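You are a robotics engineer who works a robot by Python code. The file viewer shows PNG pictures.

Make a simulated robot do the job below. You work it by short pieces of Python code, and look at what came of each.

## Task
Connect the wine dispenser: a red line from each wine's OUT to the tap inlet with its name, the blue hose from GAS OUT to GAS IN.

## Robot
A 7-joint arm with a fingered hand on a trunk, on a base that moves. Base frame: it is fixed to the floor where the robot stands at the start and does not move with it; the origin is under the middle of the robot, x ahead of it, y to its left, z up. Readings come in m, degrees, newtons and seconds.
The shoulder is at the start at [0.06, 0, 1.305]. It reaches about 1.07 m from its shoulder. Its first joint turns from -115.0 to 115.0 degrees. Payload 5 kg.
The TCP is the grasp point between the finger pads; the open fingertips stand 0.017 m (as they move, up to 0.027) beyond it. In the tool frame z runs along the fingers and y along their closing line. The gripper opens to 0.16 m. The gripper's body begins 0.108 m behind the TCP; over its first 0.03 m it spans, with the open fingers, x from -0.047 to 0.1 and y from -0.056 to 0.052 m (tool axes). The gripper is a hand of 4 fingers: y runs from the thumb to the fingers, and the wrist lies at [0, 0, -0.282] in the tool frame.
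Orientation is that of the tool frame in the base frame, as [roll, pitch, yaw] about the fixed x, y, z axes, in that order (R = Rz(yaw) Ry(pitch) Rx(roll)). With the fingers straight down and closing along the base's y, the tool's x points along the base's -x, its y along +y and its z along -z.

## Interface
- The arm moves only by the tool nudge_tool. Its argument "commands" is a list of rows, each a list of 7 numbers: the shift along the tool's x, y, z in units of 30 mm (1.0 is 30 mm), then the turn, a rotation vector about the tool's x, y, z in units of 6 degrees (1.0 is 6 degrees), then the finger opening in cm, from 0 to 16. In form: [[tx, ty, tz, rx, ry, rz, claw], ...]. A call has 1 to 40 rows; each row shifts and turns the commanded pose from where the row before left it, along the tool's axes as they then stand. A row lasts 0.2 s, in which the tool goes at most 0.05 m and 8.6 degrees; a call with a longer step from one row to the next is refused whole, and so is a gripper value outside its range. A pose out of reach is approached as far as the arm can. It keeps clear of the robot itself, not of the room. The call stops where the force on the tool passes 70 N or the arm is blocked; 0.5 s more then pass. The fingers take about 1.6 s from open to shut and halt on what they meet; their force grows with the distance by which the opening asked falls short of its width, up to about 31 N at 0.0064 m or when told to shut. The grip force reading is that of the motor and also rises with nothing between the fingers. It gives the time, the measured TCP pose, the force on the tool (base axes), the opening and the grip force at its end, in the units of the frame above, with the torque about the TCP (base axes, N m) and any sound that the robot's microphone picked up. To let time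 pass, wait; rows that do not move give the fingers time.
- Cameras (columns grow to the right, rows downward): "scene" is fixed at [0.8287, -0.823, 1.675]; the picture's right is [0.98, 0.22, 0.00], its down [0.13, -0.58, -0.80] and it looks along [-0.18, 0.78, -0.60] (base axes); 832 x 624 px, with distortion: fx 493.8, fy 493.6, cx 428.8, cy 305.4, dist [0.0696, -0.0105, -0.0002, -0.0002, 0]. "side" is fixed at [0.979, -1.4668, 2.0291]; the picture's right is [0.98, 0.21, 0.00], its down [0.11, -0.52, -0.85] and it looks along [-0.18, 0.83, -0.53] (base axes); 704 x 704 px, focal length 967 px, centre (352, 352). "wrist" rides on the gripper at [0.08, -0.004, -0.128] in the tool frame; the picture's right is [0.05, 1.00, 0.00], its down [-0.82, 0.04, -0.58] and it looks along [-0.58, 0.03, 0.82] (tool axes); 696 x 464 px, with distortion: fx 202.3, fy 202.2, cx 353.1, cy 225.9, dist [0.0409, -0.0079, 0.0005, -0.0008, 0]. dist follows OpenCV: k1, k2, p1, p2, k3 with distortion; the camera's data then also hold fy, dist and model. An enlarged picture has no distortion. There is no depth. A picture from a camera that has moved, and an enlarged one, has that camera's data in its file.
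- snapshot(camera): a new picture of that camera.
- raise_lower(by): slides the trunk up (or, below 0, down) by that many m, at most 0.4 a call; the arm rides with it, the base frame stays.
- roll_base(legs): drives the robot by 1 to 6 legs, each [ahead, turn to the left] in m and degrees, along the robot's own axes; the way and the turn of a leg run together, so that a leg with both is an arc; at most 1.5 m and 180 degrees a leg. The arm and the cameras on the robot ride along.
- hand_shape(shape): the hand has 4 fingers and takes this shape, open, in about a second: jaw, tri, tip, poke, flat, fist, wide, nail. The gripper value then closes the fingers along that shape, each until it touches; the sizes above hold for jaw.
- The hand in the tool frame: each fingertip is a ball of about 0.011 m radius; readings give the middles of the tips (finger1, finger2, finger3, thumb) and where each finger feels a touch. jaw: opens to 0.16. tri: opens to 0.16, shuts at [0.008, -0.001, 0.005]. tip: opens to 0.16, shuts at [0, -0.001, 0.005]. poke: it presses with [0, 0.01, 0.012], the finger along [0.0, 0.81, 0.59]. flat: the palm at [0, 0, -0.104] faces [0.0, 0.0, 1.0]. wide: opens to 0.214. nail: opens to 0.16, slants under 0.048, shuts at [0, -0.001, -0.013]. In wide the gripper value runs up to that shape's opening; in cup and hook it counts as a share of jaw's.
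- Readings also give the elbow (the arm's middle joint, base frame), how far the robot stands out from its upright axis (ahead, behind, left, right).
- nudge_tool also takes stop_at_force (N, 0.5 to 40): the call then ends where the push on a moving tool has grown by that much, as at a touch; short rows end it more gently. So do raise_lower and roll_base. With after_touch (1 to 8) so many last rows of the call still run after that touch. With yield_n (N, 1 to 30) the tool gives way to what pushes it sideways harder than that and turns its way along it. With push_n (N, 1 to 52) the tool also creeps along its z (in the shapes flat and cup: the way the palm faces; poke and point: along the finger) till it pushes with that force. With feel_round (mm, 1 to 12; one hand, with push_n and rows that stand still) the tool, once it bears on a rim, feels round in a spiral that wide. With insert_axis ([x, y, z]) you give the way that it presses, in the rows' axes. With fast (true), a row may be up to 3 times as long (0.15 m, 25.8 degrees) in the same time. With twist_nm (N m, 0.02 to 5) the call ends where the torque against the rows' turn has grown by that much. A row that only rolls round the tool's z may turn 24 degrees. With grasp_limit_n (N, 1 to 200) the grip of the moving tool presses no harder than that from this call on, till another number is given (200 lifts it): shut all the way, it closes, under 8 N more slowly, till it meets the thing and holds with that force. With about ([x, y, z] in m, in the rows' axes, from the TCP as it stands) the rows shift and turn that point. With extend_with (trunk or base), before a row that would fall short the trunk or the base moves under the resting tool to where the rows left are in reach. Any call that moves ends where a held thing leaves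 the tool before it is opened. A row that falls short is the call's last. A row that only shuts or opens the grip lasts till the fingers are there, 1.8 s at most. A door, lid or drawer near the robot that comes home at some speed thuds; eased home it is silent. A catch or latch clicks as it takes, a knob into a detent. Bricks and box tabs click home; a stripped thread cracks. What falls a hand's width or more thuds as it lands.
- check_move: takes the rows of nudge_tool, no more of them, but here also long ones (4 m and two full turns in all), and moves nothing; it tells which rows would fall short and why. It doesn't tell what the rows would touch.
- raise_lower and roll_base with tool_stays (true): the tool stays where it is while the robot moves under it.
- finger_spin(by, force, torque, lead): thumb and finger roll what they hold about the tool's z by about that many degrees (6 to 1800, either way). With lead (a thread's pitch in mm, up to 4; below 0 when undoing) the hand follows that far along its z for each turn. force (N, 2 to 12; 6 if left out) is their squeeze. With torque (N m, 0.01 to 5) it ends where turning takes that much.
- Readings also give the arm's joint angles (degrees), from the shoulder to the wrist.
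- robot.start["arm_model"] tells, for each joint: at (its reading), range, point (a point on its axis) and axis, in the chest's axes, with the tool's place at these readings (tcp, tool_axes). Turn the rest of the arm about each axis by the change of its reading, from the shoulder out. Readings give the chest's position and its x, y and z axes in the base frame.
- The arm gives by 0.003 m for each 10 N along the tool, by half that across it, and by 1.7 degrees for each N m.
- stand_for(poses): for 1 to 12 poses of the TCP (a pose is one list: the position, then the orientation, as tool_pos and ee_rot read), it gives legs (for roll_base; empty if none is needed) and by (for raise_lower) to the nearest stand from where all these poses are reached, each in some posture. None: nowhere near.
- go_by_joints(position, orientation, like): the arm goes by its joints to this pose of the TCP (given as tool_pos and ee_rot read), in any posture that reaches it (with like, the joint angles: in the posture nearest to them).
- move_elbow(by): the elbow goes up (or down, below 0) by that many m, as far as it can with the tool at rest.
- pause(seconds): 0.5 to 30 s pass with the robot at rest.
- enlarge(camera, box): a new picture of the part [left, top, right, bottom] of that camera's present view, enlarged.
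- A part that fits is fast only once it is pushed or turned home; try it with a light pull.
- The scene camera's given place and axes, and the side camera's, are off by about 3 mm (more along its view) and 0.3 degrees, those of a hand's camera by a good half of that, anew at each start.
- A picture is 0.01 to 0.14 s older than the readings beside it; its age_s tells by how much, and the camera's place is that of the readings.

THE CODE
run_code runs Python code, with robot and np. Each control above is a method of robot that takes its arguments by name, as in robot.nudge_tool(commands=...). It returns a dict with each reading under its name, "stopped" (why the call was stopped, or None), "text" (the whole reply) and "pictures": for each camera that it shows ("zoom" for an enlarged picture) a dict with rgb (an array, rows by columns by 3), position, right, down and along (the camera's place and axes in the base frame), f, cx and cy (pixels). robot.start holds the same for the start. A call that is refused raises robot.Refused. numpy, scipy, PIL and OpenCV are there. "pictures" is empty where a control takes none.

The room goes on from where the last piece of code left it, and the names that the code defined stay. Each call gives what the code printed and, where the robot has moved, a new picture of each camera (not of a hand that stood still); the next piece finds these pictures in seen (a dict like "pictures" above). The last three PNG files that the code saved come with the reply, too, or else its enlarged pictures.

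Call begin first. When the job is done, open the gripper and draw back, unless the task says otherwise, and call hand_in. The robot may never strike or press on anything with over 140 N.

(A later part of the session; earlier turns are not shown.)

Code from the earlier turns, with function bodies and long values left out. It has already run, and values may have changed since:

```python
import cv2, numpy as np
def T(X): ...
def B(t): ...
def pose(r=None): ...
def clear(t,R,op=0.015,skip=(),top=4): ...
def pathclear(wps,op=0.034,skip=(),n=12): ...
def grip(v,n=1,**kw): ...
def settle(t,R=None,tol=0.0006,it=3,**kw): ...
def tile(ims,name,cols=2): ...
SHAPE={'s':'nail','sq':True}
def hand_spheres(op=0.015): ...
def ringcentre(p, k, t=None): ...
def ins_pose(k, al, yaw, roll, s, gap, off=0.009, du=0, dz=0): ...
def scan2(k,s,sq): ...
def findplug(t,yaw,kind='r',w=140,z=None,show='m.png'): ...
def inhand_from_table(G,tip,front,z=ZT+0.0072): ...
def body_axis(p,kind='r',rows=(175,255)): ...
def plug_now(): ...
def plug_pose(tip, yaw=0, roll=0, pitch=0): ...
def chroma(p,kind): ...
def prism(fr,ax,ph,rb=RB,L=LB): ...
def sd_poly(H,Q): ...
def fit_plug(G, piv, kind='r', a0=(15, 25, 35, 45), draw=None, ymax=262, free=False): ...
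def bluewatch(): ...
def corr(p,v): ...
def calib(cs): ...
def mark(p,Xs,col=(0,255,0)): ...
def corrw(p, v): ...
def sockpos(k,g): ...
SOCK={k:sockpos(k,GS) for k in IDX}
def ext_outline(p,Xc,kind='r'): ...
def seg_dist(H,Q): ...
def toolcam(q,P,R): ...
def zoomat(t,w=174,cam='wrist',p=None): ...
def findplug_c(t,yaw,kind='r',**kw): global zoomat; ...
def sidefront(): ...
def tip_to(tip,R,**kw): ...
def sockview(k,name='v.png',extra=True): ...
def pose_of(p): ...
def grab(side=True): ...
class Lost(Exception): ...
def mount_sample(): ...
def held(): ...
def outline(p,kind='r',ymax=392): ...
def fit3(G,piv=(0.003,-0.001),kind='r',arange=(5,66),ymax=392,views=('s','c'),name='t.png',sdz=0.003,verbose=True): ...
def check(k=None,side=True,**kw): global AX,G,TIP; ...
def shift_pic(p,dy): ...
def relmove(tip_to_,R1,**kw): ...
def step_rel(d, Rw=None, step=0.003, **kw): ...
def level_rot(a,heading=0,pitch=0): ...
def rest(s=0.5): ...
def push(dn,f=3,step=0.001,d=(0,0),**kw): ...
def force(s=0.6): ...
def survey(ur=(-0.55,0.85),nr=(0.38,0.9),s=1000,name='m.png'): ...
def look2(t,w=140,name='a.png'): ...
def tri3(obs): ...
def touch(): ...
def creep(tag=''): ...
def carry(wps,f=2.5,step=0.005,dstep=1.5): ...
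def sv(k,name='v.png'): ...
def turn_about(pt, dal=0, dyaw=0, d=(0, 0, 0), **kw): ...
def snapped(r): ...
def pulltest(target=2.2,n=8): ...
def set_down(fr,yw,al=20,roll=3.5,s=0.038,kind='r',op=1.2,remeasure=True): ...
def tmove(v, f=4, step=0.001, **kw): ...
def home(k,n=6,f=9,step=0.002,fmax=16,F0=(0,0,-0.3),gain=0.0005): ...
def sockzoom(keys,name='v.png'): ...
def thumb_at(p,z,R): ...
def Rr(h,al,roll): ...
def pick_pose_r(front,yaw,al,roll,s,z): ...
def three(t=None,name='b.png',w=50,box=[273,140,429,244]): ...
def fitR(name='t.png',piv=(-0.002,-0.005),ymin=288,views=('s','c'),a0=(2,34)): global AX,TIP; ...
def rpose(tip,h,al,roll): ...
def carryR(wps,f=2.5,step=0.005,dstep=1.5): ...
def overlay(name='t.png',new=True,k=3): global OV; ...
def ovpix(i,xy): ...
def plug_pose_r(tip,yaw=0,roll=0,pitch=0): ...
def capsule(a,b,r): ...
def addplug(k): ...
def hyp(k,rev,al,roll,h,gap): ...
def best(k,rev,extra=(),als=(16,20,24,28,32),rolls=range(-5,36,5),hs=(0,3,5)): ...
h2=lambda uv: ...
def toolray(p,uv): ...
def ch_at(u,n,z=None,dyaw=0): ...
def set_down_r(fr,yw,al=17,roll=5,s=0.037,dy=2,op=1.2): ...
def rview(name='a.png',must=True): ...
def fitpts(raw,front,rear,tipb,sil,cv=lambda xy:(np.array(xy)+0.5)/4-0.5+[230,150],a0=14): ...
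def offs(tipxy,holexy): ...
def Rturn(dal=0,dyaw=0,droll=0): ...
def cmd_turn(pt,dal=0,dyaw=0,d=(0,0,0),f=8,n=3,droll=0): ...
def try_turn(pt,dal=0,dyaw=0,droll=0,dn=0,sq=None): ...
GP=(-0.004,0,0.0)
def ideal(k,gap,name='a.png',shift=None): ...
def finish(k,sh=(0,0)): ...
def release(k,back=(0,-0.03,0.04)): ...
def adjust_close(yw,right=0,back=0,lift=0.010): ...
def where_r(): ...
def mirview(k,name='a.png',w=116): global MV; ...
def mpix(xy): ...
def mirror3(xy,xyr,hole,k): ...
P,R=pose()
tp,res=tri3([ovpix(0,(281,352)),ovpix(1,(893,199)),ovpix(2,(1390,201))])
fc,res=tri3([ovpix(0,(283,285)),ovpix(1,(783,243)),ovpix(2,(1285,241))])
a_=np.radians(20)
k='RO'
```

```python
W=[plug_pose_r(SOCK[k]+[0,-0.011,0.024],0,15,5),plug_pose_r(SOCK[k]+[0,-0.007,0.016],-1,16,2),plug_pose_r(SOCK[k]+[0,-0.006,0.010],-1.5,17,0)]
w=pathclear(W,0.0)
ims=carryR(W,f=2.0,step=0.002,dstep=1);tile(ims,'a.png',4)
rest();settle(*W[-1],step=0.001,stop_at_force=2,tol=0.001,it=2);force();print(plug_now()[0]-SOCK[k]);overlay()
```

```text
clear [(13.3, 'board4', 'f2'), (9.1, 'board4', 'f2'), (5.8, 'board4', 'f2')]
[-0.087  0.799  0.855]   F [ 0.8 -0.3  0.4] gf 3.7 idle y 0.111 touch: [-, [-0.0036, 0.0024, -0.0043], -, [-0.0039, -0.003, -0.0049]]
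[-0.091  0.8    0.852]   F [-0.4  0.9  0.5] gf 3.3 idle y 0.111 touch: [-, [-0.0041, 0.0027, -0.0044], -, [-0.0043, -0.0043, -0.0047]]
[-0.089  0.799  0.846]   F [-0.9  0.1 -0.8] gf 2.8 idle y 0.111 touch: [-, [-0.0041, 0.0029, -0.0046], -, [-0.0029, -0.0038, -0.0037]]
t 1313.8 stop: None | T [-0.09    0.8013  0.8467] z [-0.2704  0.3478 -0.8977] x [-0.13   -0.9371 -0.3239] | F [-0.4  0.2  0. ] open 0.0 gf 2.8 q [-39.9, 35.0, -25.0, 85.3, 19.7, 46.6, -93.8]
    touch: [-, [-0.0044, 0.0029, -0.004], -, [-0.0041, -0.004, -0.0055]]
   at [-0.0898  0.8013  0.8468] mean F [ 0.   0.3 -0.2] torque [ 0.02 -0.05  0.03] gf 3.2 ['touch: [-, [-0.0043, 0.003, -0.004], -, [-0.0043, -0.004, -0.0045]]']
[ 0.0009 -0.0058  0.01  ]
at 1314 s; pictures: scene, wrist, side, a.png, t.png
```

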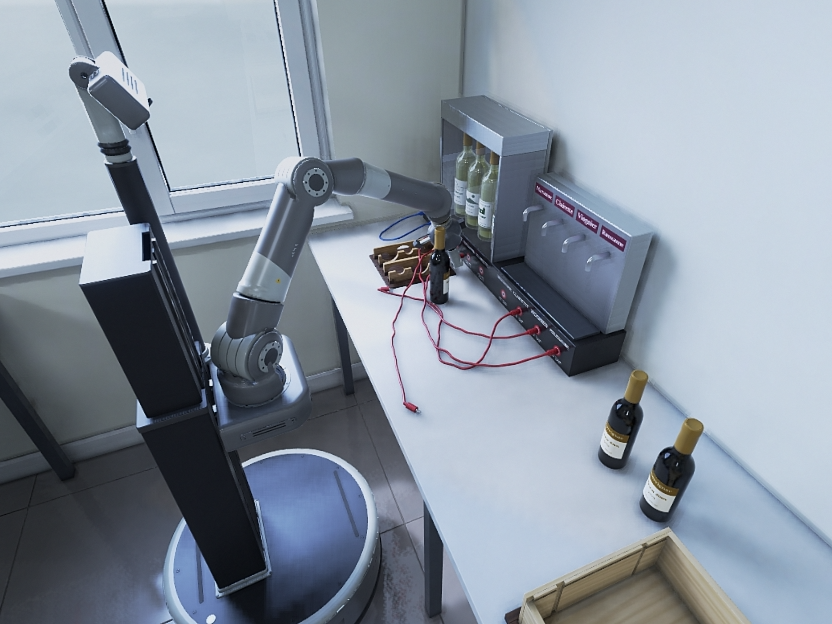

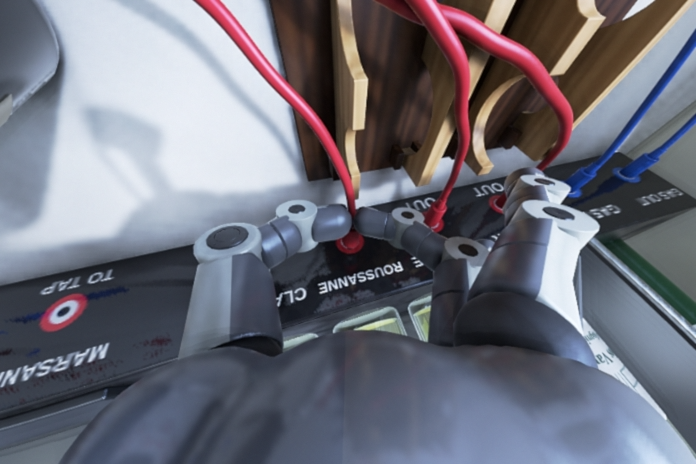

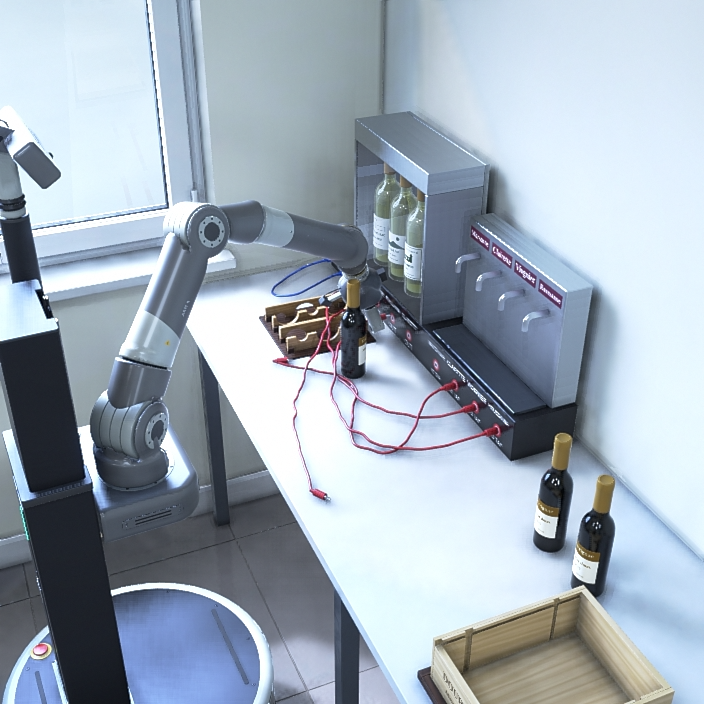

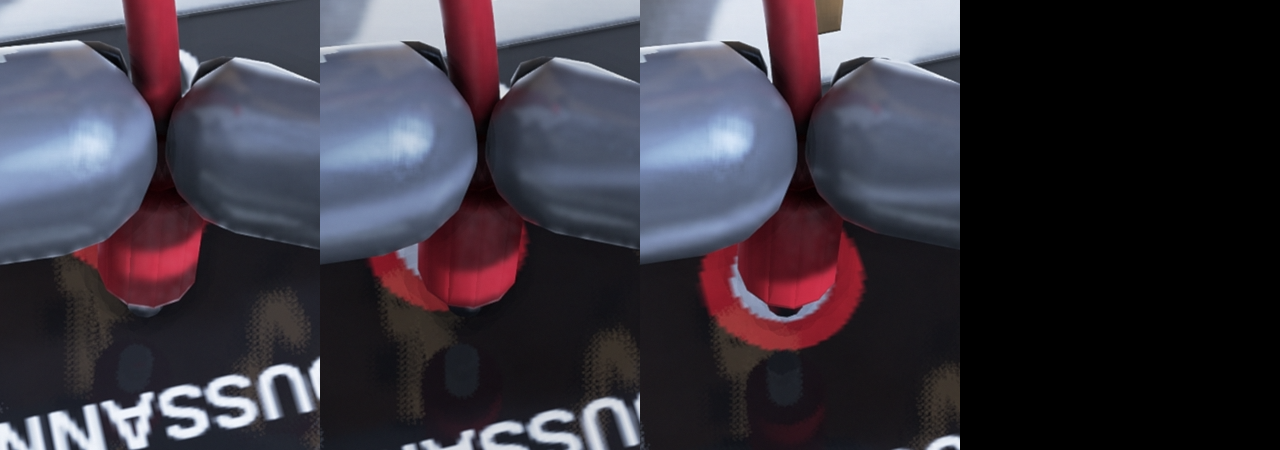

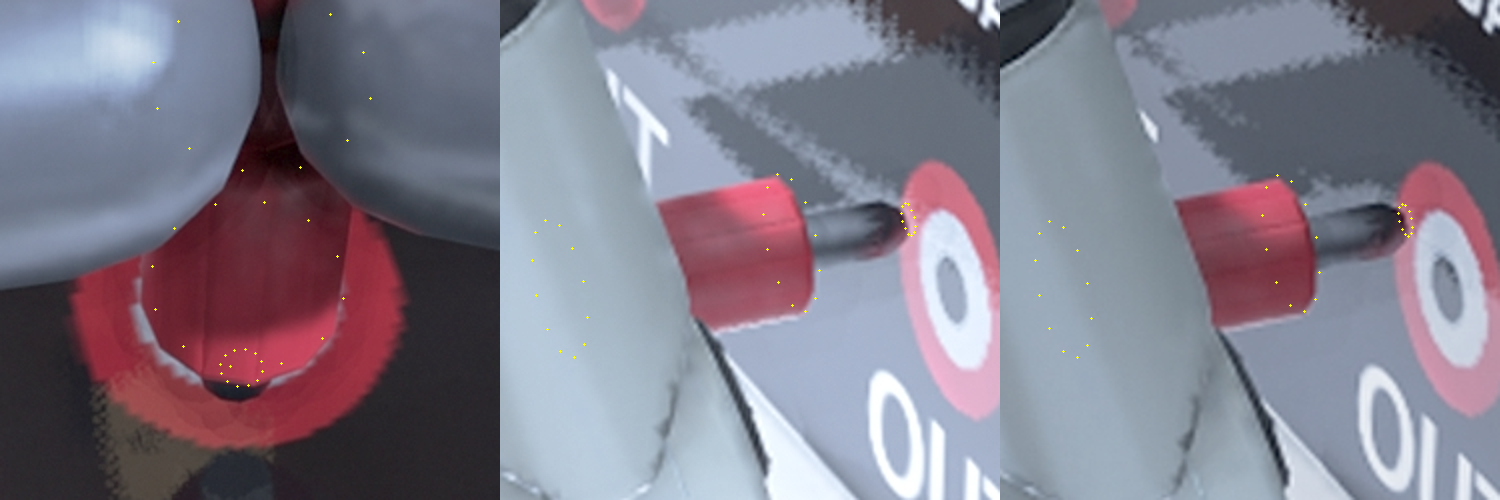

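```python
d=offs([(238,385),(908,221),(1405,222)],[(239,305),(952,291),(1447,290)])
```

```text
tip [-0.0868  0.8521  0.8483] hole [-0.0898  0.8592  0.8371] d mm [ -3.1   7.  -11.2] [[0.8, 1.3], [-0.9, 2.0], [0.0, 1.4]]
at 1314 s; pictures: none, as the robot has not moved
```

```python
tmove([-0.0027,0.0035,-0.004],2);force();tmove([0,0.0003,-0.006],1.8);force();print(plug_now()[0]-SOCK[k],clear(T(pose()[0]),pose()[1],0.0));overlay();mirview(k)
```

```text
at [-0.0918  0.8061  0.8425] mean F [-0.2 -0.2 -0.1] torque [0.05 0.05 0.01] gf 2.6 ['touch: [-, [-0.0042, 0.0031, -0.0036], -, [-0.0038, -0.0046, -0.0052]]']
   at [-0.0924  0.8065  0.837 ] mean F [ 0.3 -0.2  0. ] torque [-0.03 -0.03  0.02] gf 2.9 ['touch: [-, [-0.0032, 0.0025, -0.0034], -, [-0.0034, -0.005, -0.0054]]']
[-0.0016 -0.0006  0.0002] [(2.8, 'board4', 'f2'), (10.3, 'panel', 'f3'), (10.9, 'board2', 'f1'), (11.6, 'cab', 'f3')]
at 1319 s; pictures: scene, wrist, side, t.png, a.png
```

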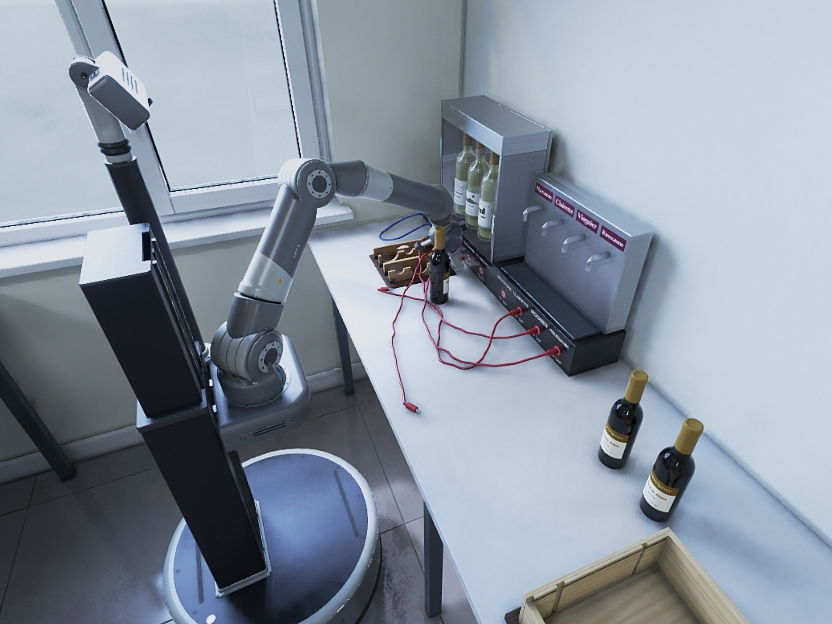

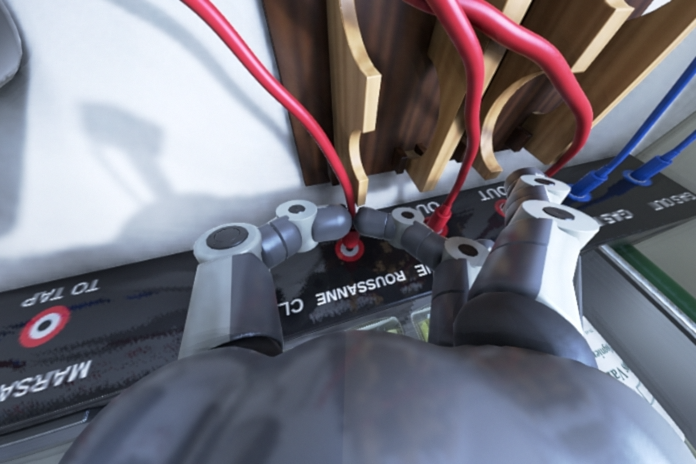

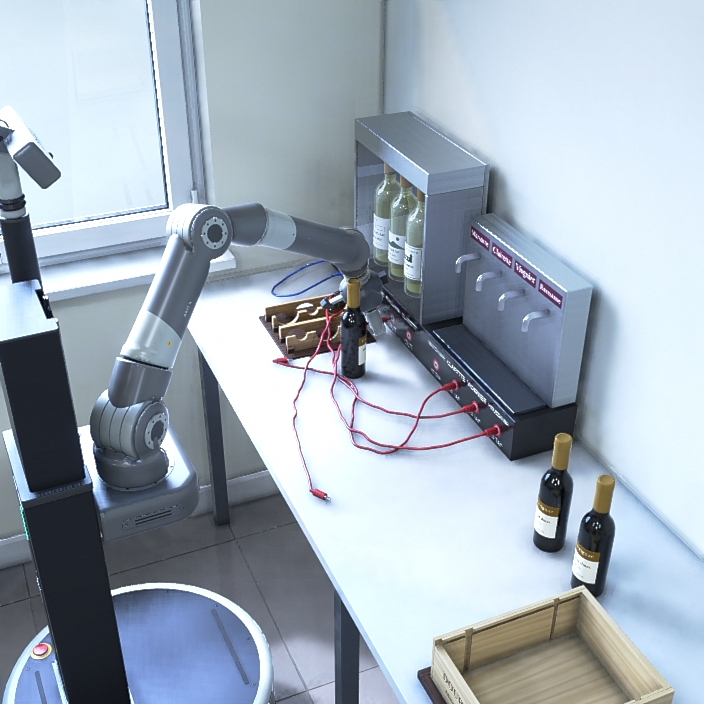

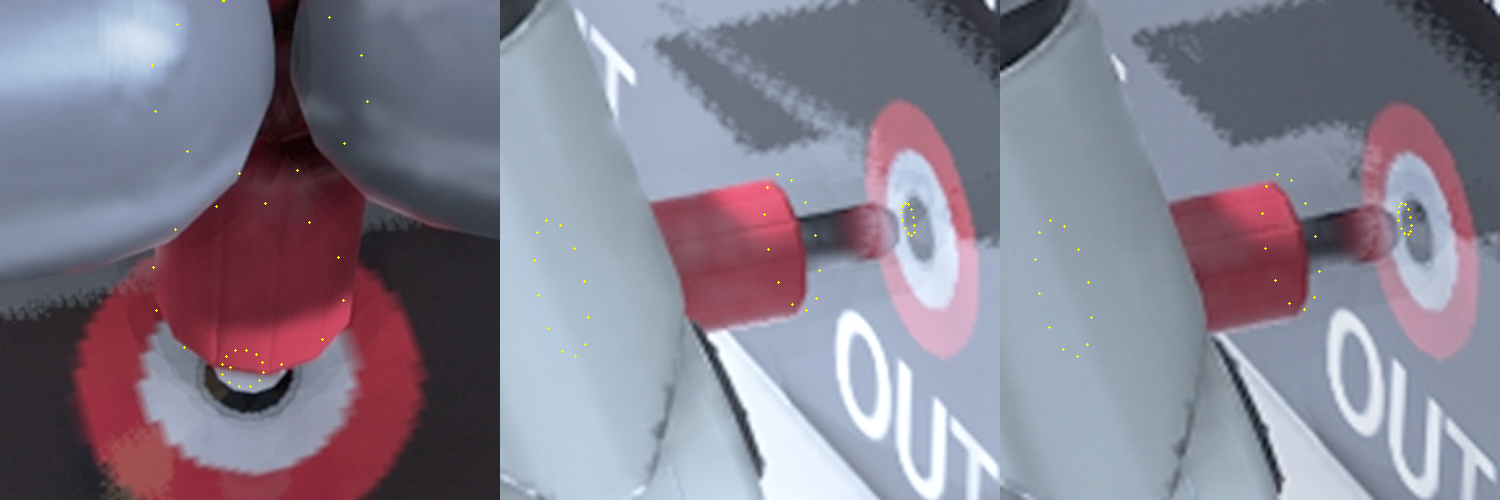

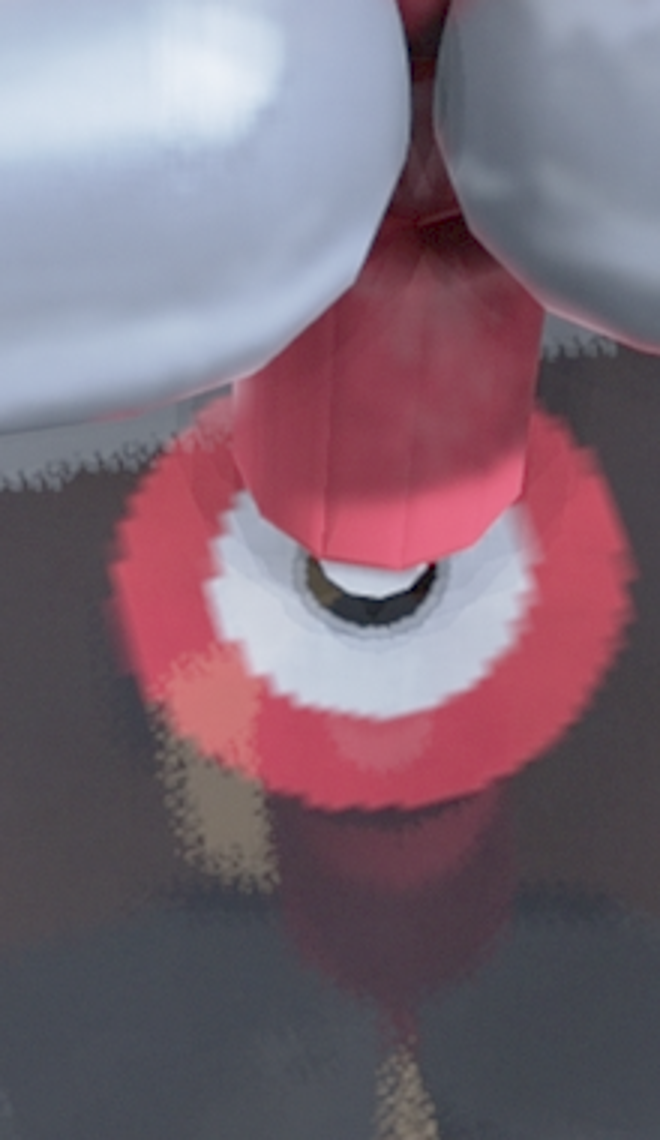

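```python
d=offs([(252,373),(898,228),(1396,229)],[(250,378),(920,229),(1420,231)])
if abs(d[0])<0.0015 and abs(d[2])<0.0015:
    push(0.008,2.5,step=0.0008,d=(d[0]*0.7,d[2]*0.7));force();print(plug_now()[0]-SOCK[k]);sv(k)
```

```text
tip [-0.0904  0.857   0.8376] hole [-0.0906  0.8597  0.8367] d mm [-0.1  2.7 -1. ] [[-0.2, -0.3], [-0.4, -0.6], [0.7, 0.0]]
t 1322.2 stop: stopped in row 11: the force on the tool changed by as much as was asked; the commanded pose now lies on the row's line, as far along as the tool got | T [-0.091   0.8126  0.8378] z [-0.2704  0.3478 -0.8977] x [-0.13   -0.9371 -0.3239] | F [-1.4 -0.7  1.2] open 0.0 gf 4.8 q [-38.6, 37.2, -24.1, 83.2, 20.1, 46.5, -94.0]
    touch: [-, [-0.0054, 0.0031, -0.0026], -, [-0.0041, -0.0046, -0.0041]] | stopped in row 11: the force on the tool changed by as much as was asked; the commanded pose now lies on the row's line, as far along as the tool got
   at [-0.091   0.8126  0.8377] mean F [-0.4 -0.9  0.1] torque [0.03 0.   0.02] gf 3.0 ['touch: [-, [-0.0041, 0.0032, -0.0027], -, [-0.0027, -0.0038, -0.0059]]']
[-0.0002  0.0055  0.0009]
at 1323 s; pictures: scene, wrist, side, v.png
```

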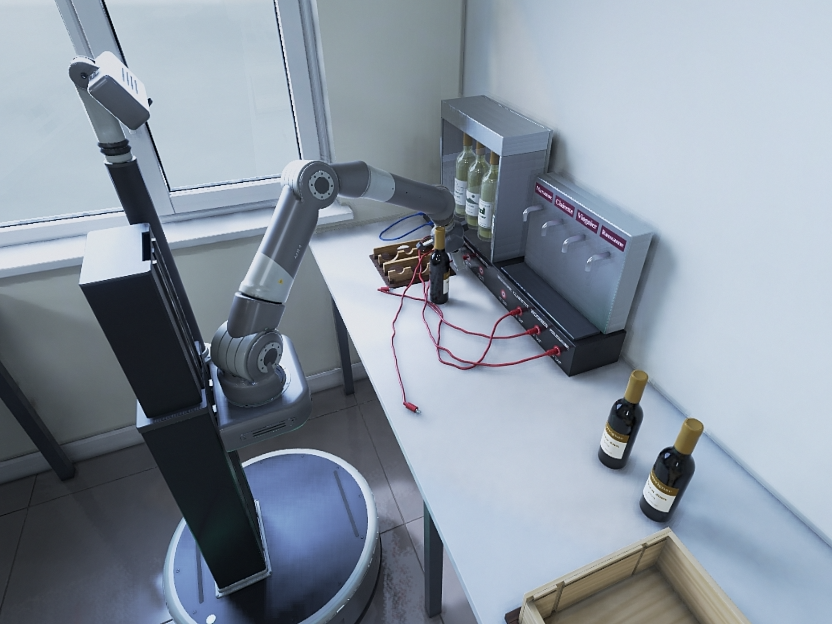

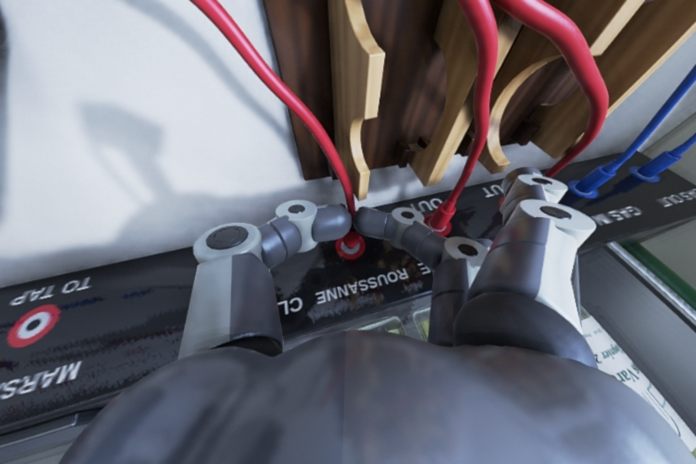

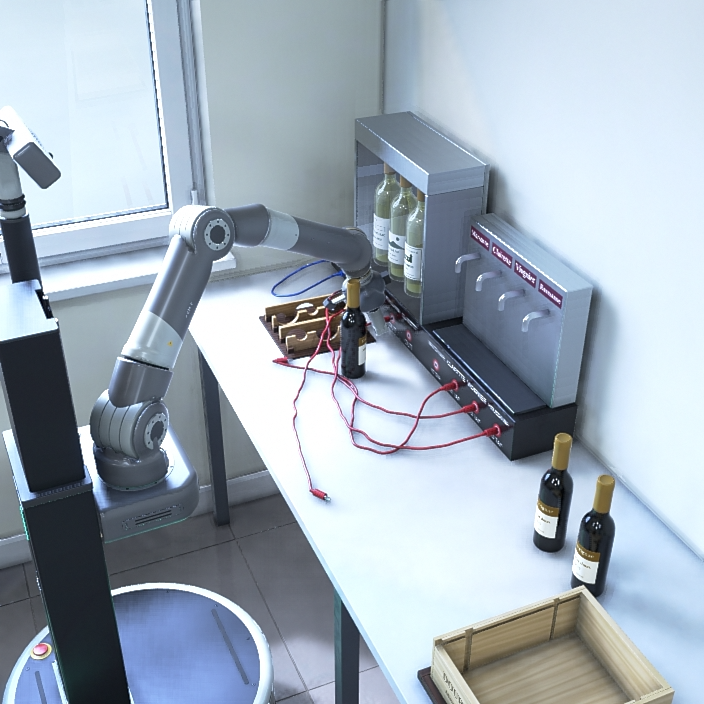

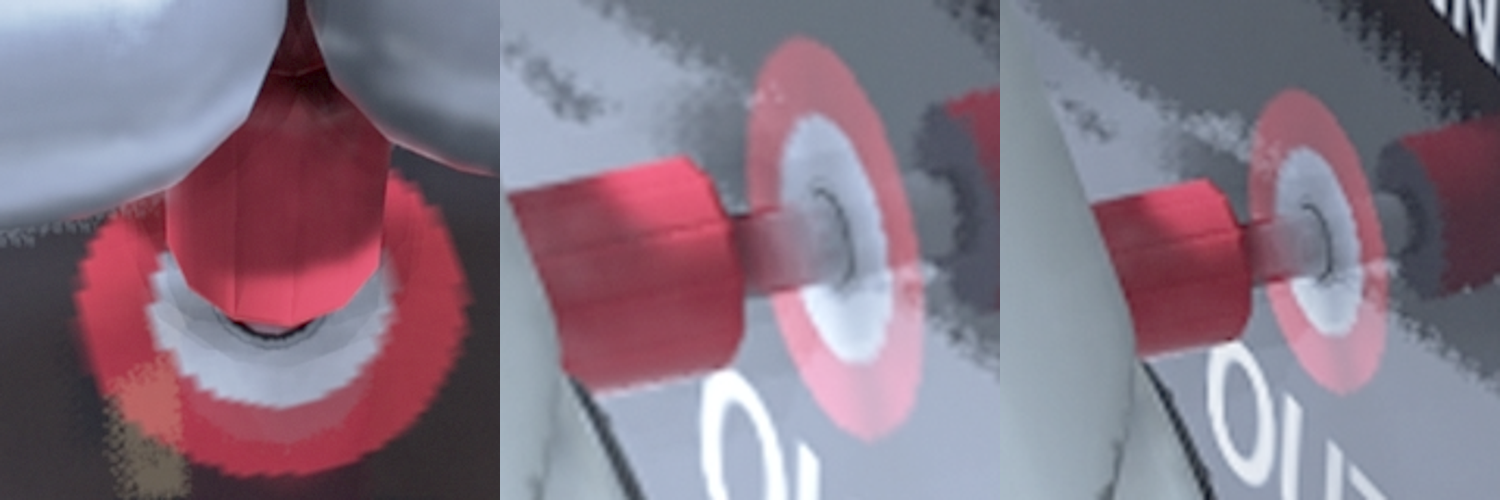

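```python
ideal(k,0.009)
for dal in (0,-1.5,-3):
  for dy in (3,5,7):
    for dr in (0,2):
        print(dal,dy,dr,try_turn(GP,dal,dy,dr,dn=0.009,sq=True)[:3])
```

```text
ring (np.float64(21.15011847723139), 11, 2, 0.014)
0 3 0 [(-3.4, 'panel', 'f3'), (-0.1, 'board2', 'f1'), (2.6, 'cab', 'f3')]
0 3 2 [(-3.5, 'panel', 'f3'), (1.8, 'cab', 'f3'), (2.7, 'board2', 'f1')]
0 5 0 [(-0.3, 'panel', 'f3'), (0.8, 'board2', 'f1'), (4.9, 'cab', 'f3')]
0 5 2 [(-0.4, 'panel', 'f3'), (3.4, 'board2', 'f1'), (4.2, 'cab', 'f3')]
0 7 0 [(1.9, 'board2', 'f1'), (2.9, 'panel', 'f3'), (7.3, 'cab', 'f3')]
0 7 2 [(2.7, 'panel', 'f3'), (4.4, 'board2', 'f1'), (6.6, 'cab', 'f3')]
-1.5 3 0 [(-4.3, 'panel', 'f3'), (0.4, 'board2', 'f1'), (1.8, 'cab', 'f3')]
-1.5 3 2 [(-4.3, 'panel', 'f3'), (0.8, 'cab', 'f3'), (3.2, 'board2', 'f1')]
-1.5 5 0 [(-1.1, 'panel', 'f3'), (1.2, 'board2', 'f1'), (4.0, 'cab', 'f3')]
-1.5 5 2 [(-1.2, 'panel', 'f3'), (3.1, 'cab', 'f3'), (4.0, 'board2', 'f1')]
-1.5 7 0 [(2.0, 'panel', 'f3'), (2.2, 'board2', 'f1'), (6.0, 'cab', 'box')]
-1.5 7 2 [(1.9, 'panel', 'f3'), (4.9, 'board2', 'f1'), (5.4, 'cab', 'box')]
-3 3 0 [(-5.1, 'panel', 'f3'), (0.9, 'board2', 'f1'), (1.0, 'cab', 'f3')]
-3 3 2 [(-5.1, 'panel', 'f3'), (-0.1, 'cab', 'f3'), (3.8, 'board2', 'f1')]
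-3 5 0 [(-1.9, 'panel', 'f3'), (1.7, 'board2', 'f1'), (3.2, 'cab', 'f3')]
-3 5 2 [(-2.0, 'panel', 'f3'), (2.2, 'cab', 'f3'), (4.5, 'board2', 'f1')]
-3 7 0 [(1.2, 'panel', 'f3'), (2.6, 'board2', 'f1'), (2.6, 'cab', 'box')]
-3 7 2 [(1.1, 'panel', 'f3'), (2.0, 'cab', 'box'), (5.3, 'board2', 'f1')]
at 1326 s; pictures: a.png
```

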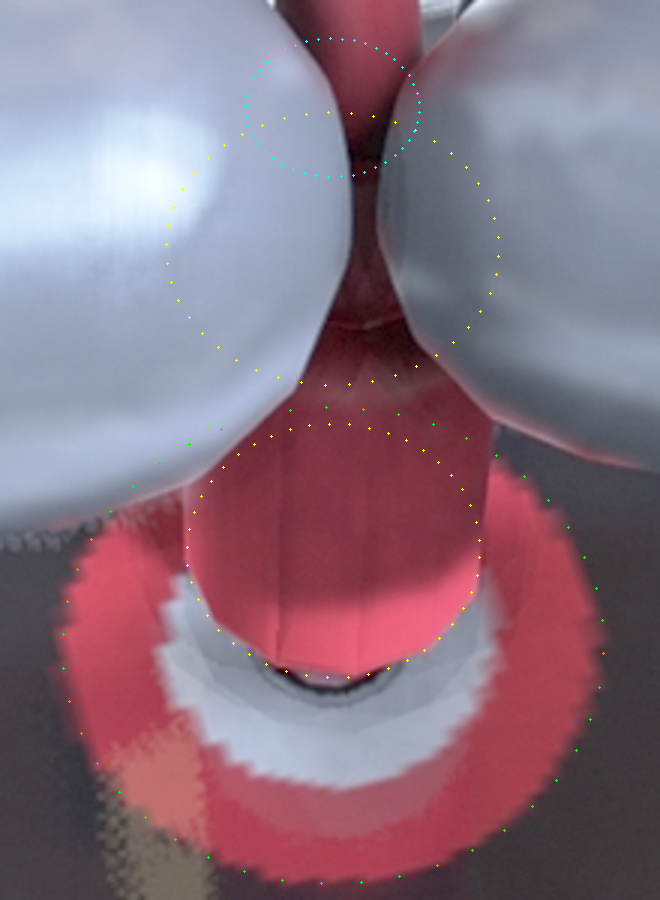

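```python
print(try_turn(GP,-0.5,7,1.5,0,sq=0.5),try_turn(GP,-0.5,7,1.5,0,sq=True))
cmd_turn(GP,-0.5,7,d=(0.0012,0.0005,0),f=5,n=6,droll=1.5);force()
grip(0,2,grasp_limit_n=8);force()
s=home(k,2,gain=0);ideal(k,0.007);print(clear(T(pose()[0]),pose()[1],0.0));sv(k)
```

```text
[(7.5, 'board4', 'f2'), (13.0, 'bottle', 'wrist'), (14.7, 'board2', 'f1'), (16.3, 'panel', 'f3')] [(3.9, 'board2', 'f1'), (7.5, 'board4', 'f2'), (11.5, 'panel', 'f3'), (12.6, 'board3', 'f1')]
   at [-0.0889  0.8133  0.8369] mean F [ 0.4 -2.6 -0.7] torque [ 0.02 -0.02 -0.03] gf 6.1 ['touch: [-, [-0.0039, 0.0035, -0.0037], -, [-0.0077, -0.0052, -0.0015]]']
t 1328.8 stop: None | T [-0.089   0.8133  0.8369] z [-0.3292  0.3075 -0.8928] x [-0.0248 -0.948  -0.3173] | F [ 0.6 -3.8 -0.2] open 0.0 gf 7.9 q [-32.9, 37.0, -18.9, 82.4, 21.7, 48.7, -104.4]
    mean force: [-1.95, -1.64, -0.61] | touch: [-, [-0.0052, 0.0025, -0.0024], -, [-0.007, -0.0052, -0.0025]]
   at [-0.089   0.8133  0.8368] mean F [ 0.8 -2.9 -0.3] torque [ 0.01  0.02 -0.05] gf 8.1 ['touch: [-, [-0.005, 0.0025, -0.002], -, [-0.0075, -0.004, -0.0018]]']
   step [-0.  2. -0.]   at [-0.0896  0.8146  0.8361] mean F [ 0.6 -3.3 -0.3] torque [ 0.01  0.03 -0.04] gf 8.1 ['touch: [-, [-0.0052, 0.0027, -0.0033], -, [-0.007, -0.0047, -0.0021]]']
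   step [ 0.  2. -0.]   at [-0.0896  0.8158  0.8358] mean F [ 0.5 -2.8 -0.1] torque [-0.    0.05 -0.01] gf 7.7 ['touch: [-, [-0.0048, 0.0032, -0.003], -, [-0.0074, -0.0053, -0.0019]]']
ring (np.float64(18.83013921372805), 14, 3, 0.014)
[(9.9, 'board4', 'f2'), (12.2, 'board2', 'f1'), (12.5, 'bottle', 'wrist'), (13.0, 'panel', 'f3')]
at 1333 s; pictures: scene, wrist, side, a.png, v.png
```

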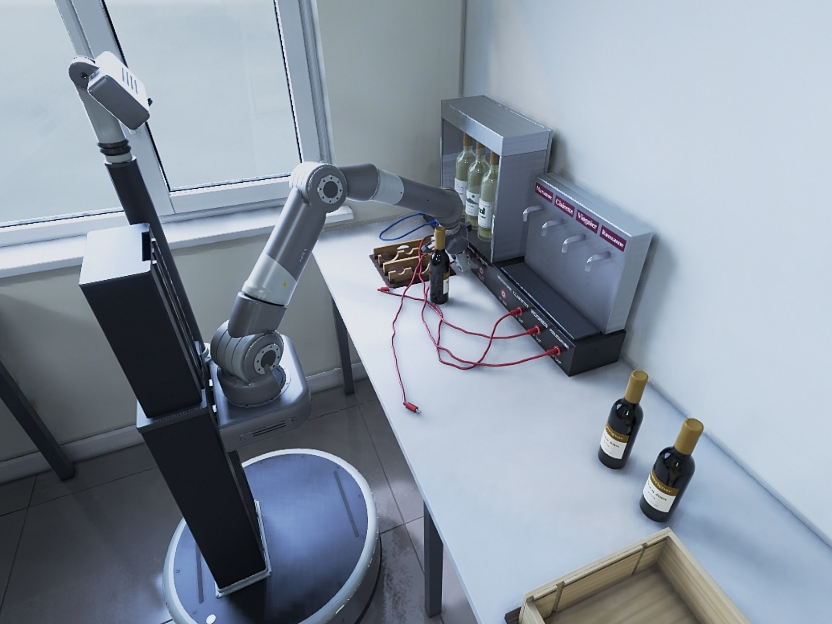

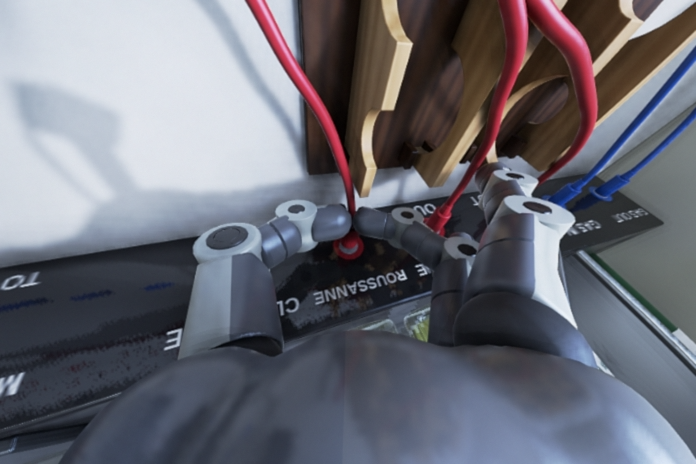

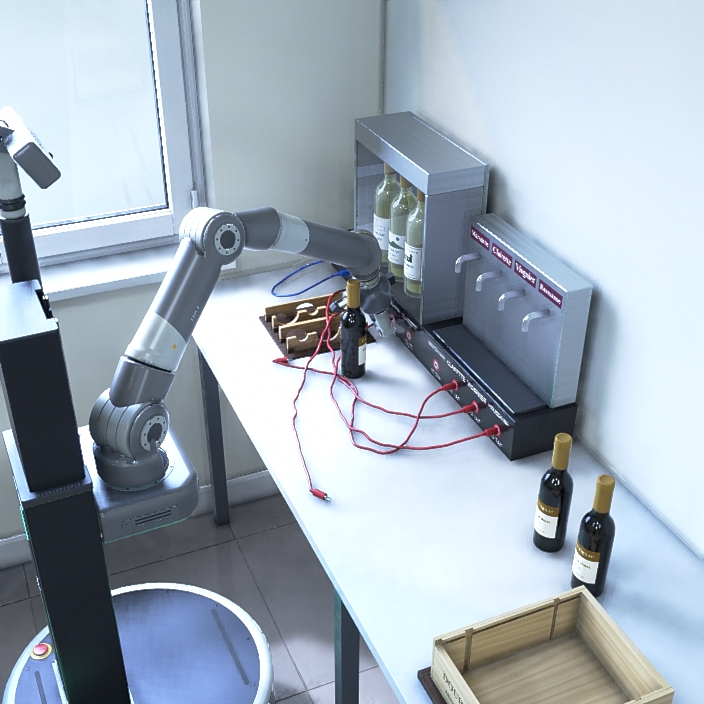

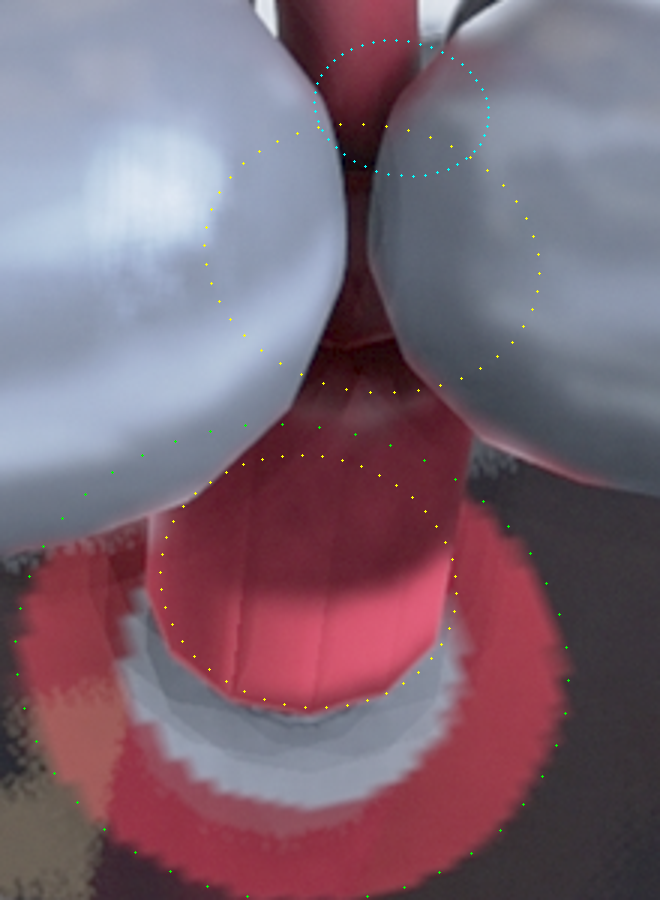

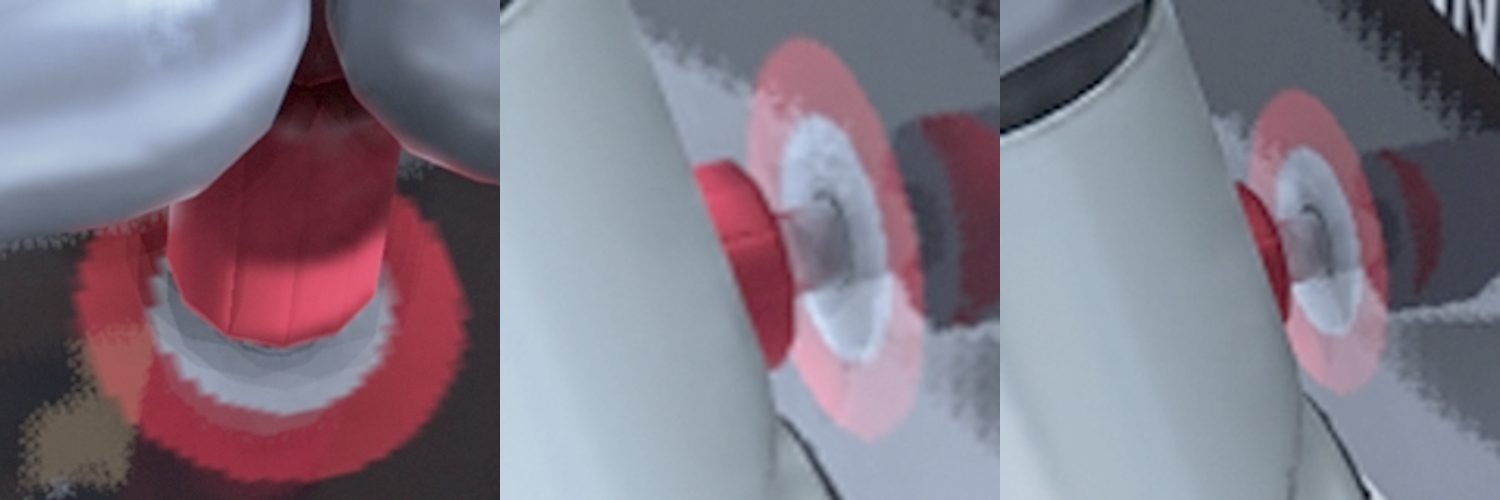

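```python
SHAPE['sq']=True
tmove([-0.0015,0,0.0003],4);force()
s=home(k,4,gain=0);ideal(k,0.002 if not s else 0.0005);print(clear(T(pose()[0]),pose()[1],0.0));sv(k)
```

```text
at [-0.0898  0.8163  0.8361] mean F [ 1.3 -3.9 -0.9] torque [-0.03  0.01 -0.03] gf 7.6 ['touch: [-, [-0.0039, 0.0018, -0.0042], -, [-0.0066, -0.0057, -0.002]]']
   step [ 0.  2. -0.]   at [-0.0921  0.8165  0.837 ] mean F [ 1.3 -6.4 -1. ] torque [ 0.    0.   -0.05] gf 7.4 ['touch: [-, [-0.0028, 0.0018, -0.0052], -, [-0.0066, -0.005, -0.0023]]']
   step [ 0.  2. -0.]   at [-0.0911  0.8183  0.8356] mean F [ 1.1 -8.  -1.3] torque [-0.01 -0.03 -0.06] gf 7.5 ['touch: [-, [-0.0017, 0.0024, -0.0043], -, [-0.0064, -0.0058, -0.0019]]']
   step [ 0.  2. -0.]   at [-0.0914  0.8197  0.8349] mean F [  1.9 -11.1  -1.5] torque [ 0.02  0.03 -0.09] gf 8.1 ['touch: [-, [-0.0026, 0.0019, -0.0037], -, [-0.0068, -0.0069, -0.0006]]']
   step [ 0.  2. -0.]   at [-0.0913  0.8219  0.8338] mean F [ 1.  -8.8 -1.2] torque [-0.03  0.01 -0.04] gf 7.9 ['touch: [-, [-0.004, 0.0015, -0.0036], -, [-0.0075, -0.006, -0.0016]]']
SNAP
ring (np.float64(18.10704712920336), 9, 0, 0.014)
[(0.6, 'board2', 'f1'), (2.0, 'panel', 'f3'), (7.3, 'cab', 'f3'), (9.5, 'board3', 'f1')]
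at 1340 s; pictures: scene, wrist, side, a.png, v.png
```

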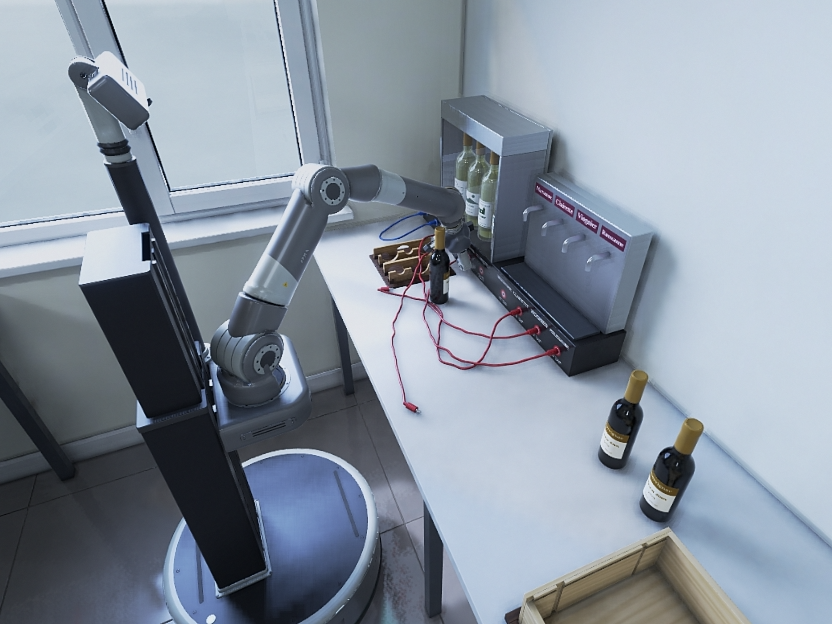

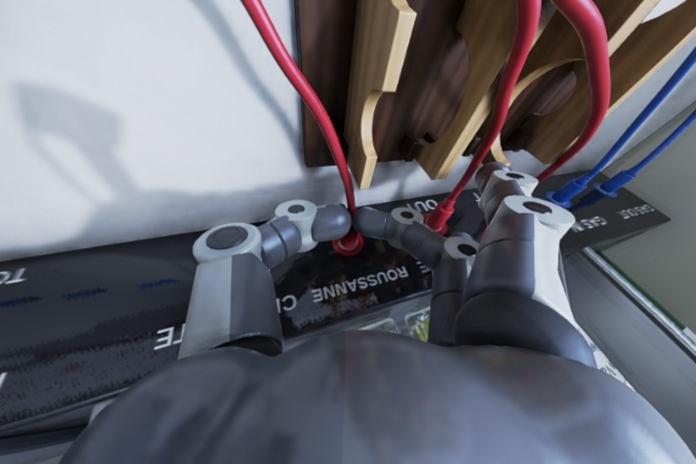

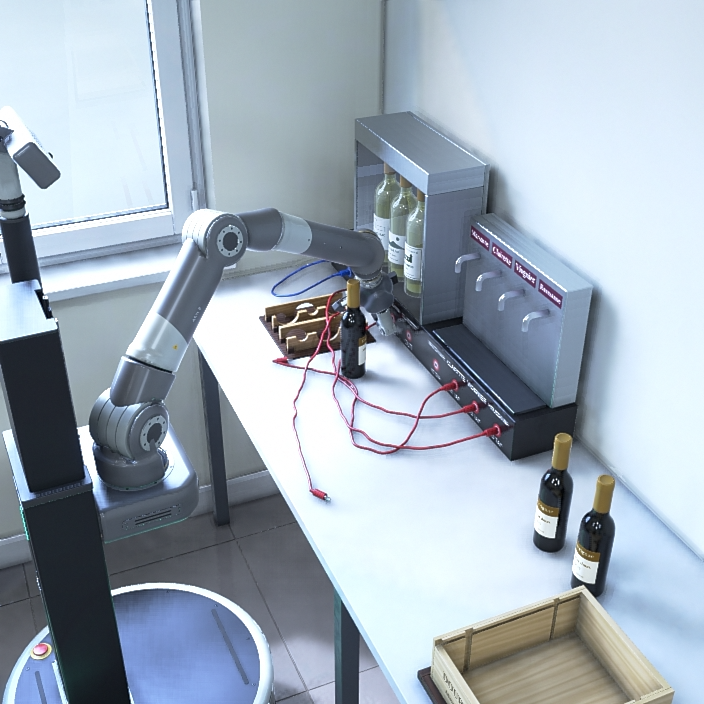

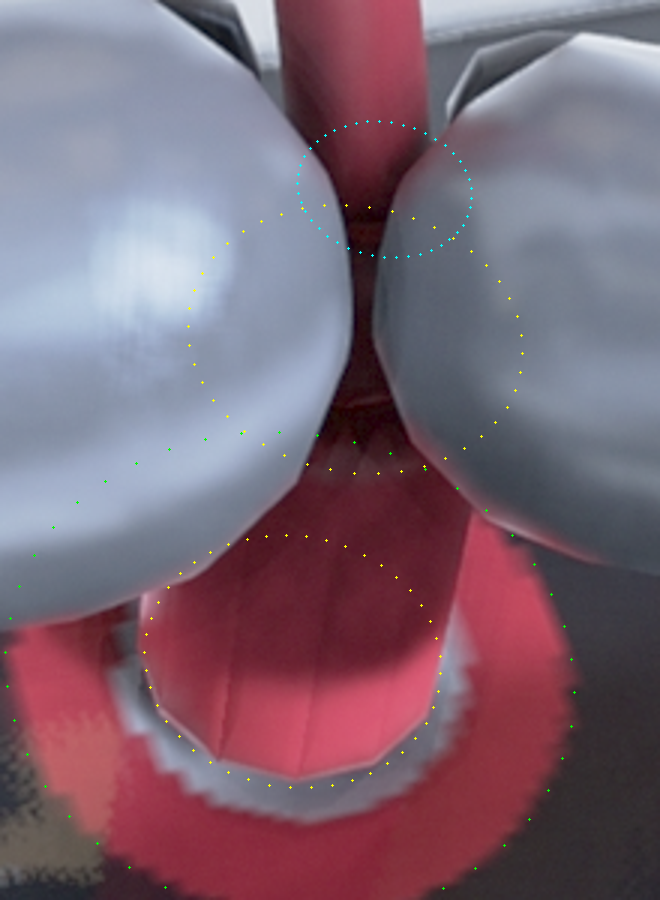

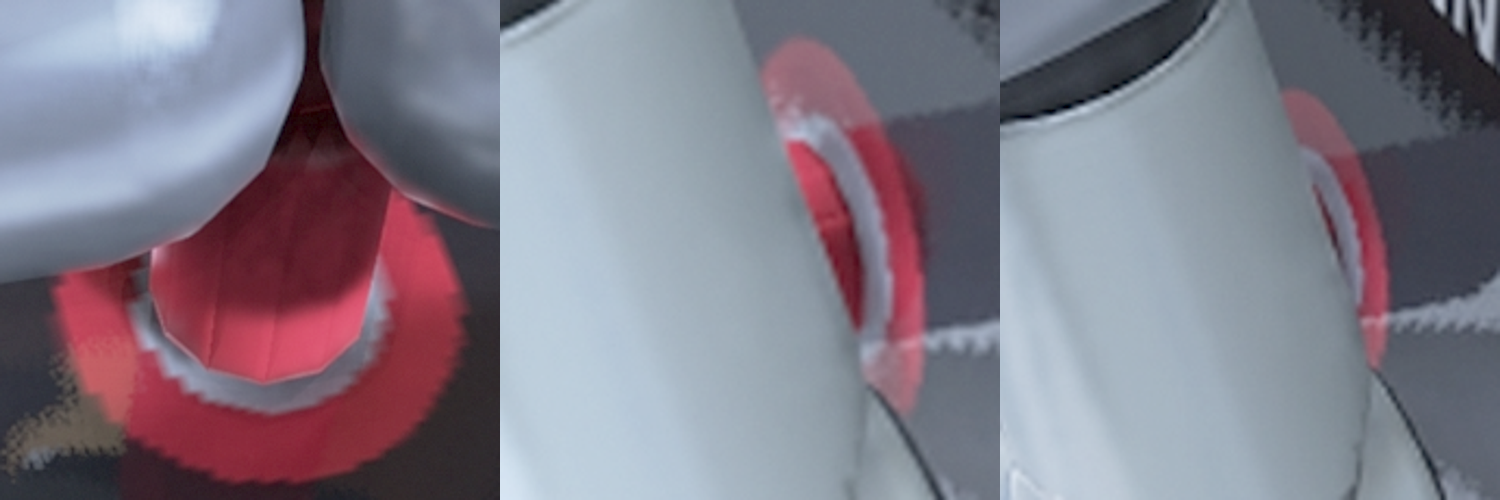

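```python
tmove([-0.0005,0.001,0.0003],5);force();sv(k,'b.png')
tmove([0,0.001,0],5);force();sv(k);ideal(k,0.0002);print(clear(T(pose()[0]),pose()[1],0.0))
```

```text
at [-0.0911  0.8225  0.8359] mean F [ 1.5 -8.7 -1.2] torque [ 0.03  0.02 -0.04] gf 8.2 ['touch: [-, [-0.0033, 0.0021, -0.0037], -, [-0.0071, -0.0065, -0.0011]]']
   at [-0.0915  0.8228  0.836 ] mean F [  2.3 -10.2  -1.4] torque [-0.03  0.01 -0.08] gf 8.0 ['touch: [-, [-0.0035, 0.0019, -0.0037], -, [-0.0072, -0.0073, -0.0012]]']
ring (np.float64(17.432401426244937), 15, 1, 0.014)
[(0.8, 'panel', 'f3'), (1.5, 'board2', 'f1'), (5.4, 'cab', 'f3'), (11.5, 'board3', 'f1')]
at 1343 s; pictures: scene, wrist, side, b.png, v.png, a.png
```

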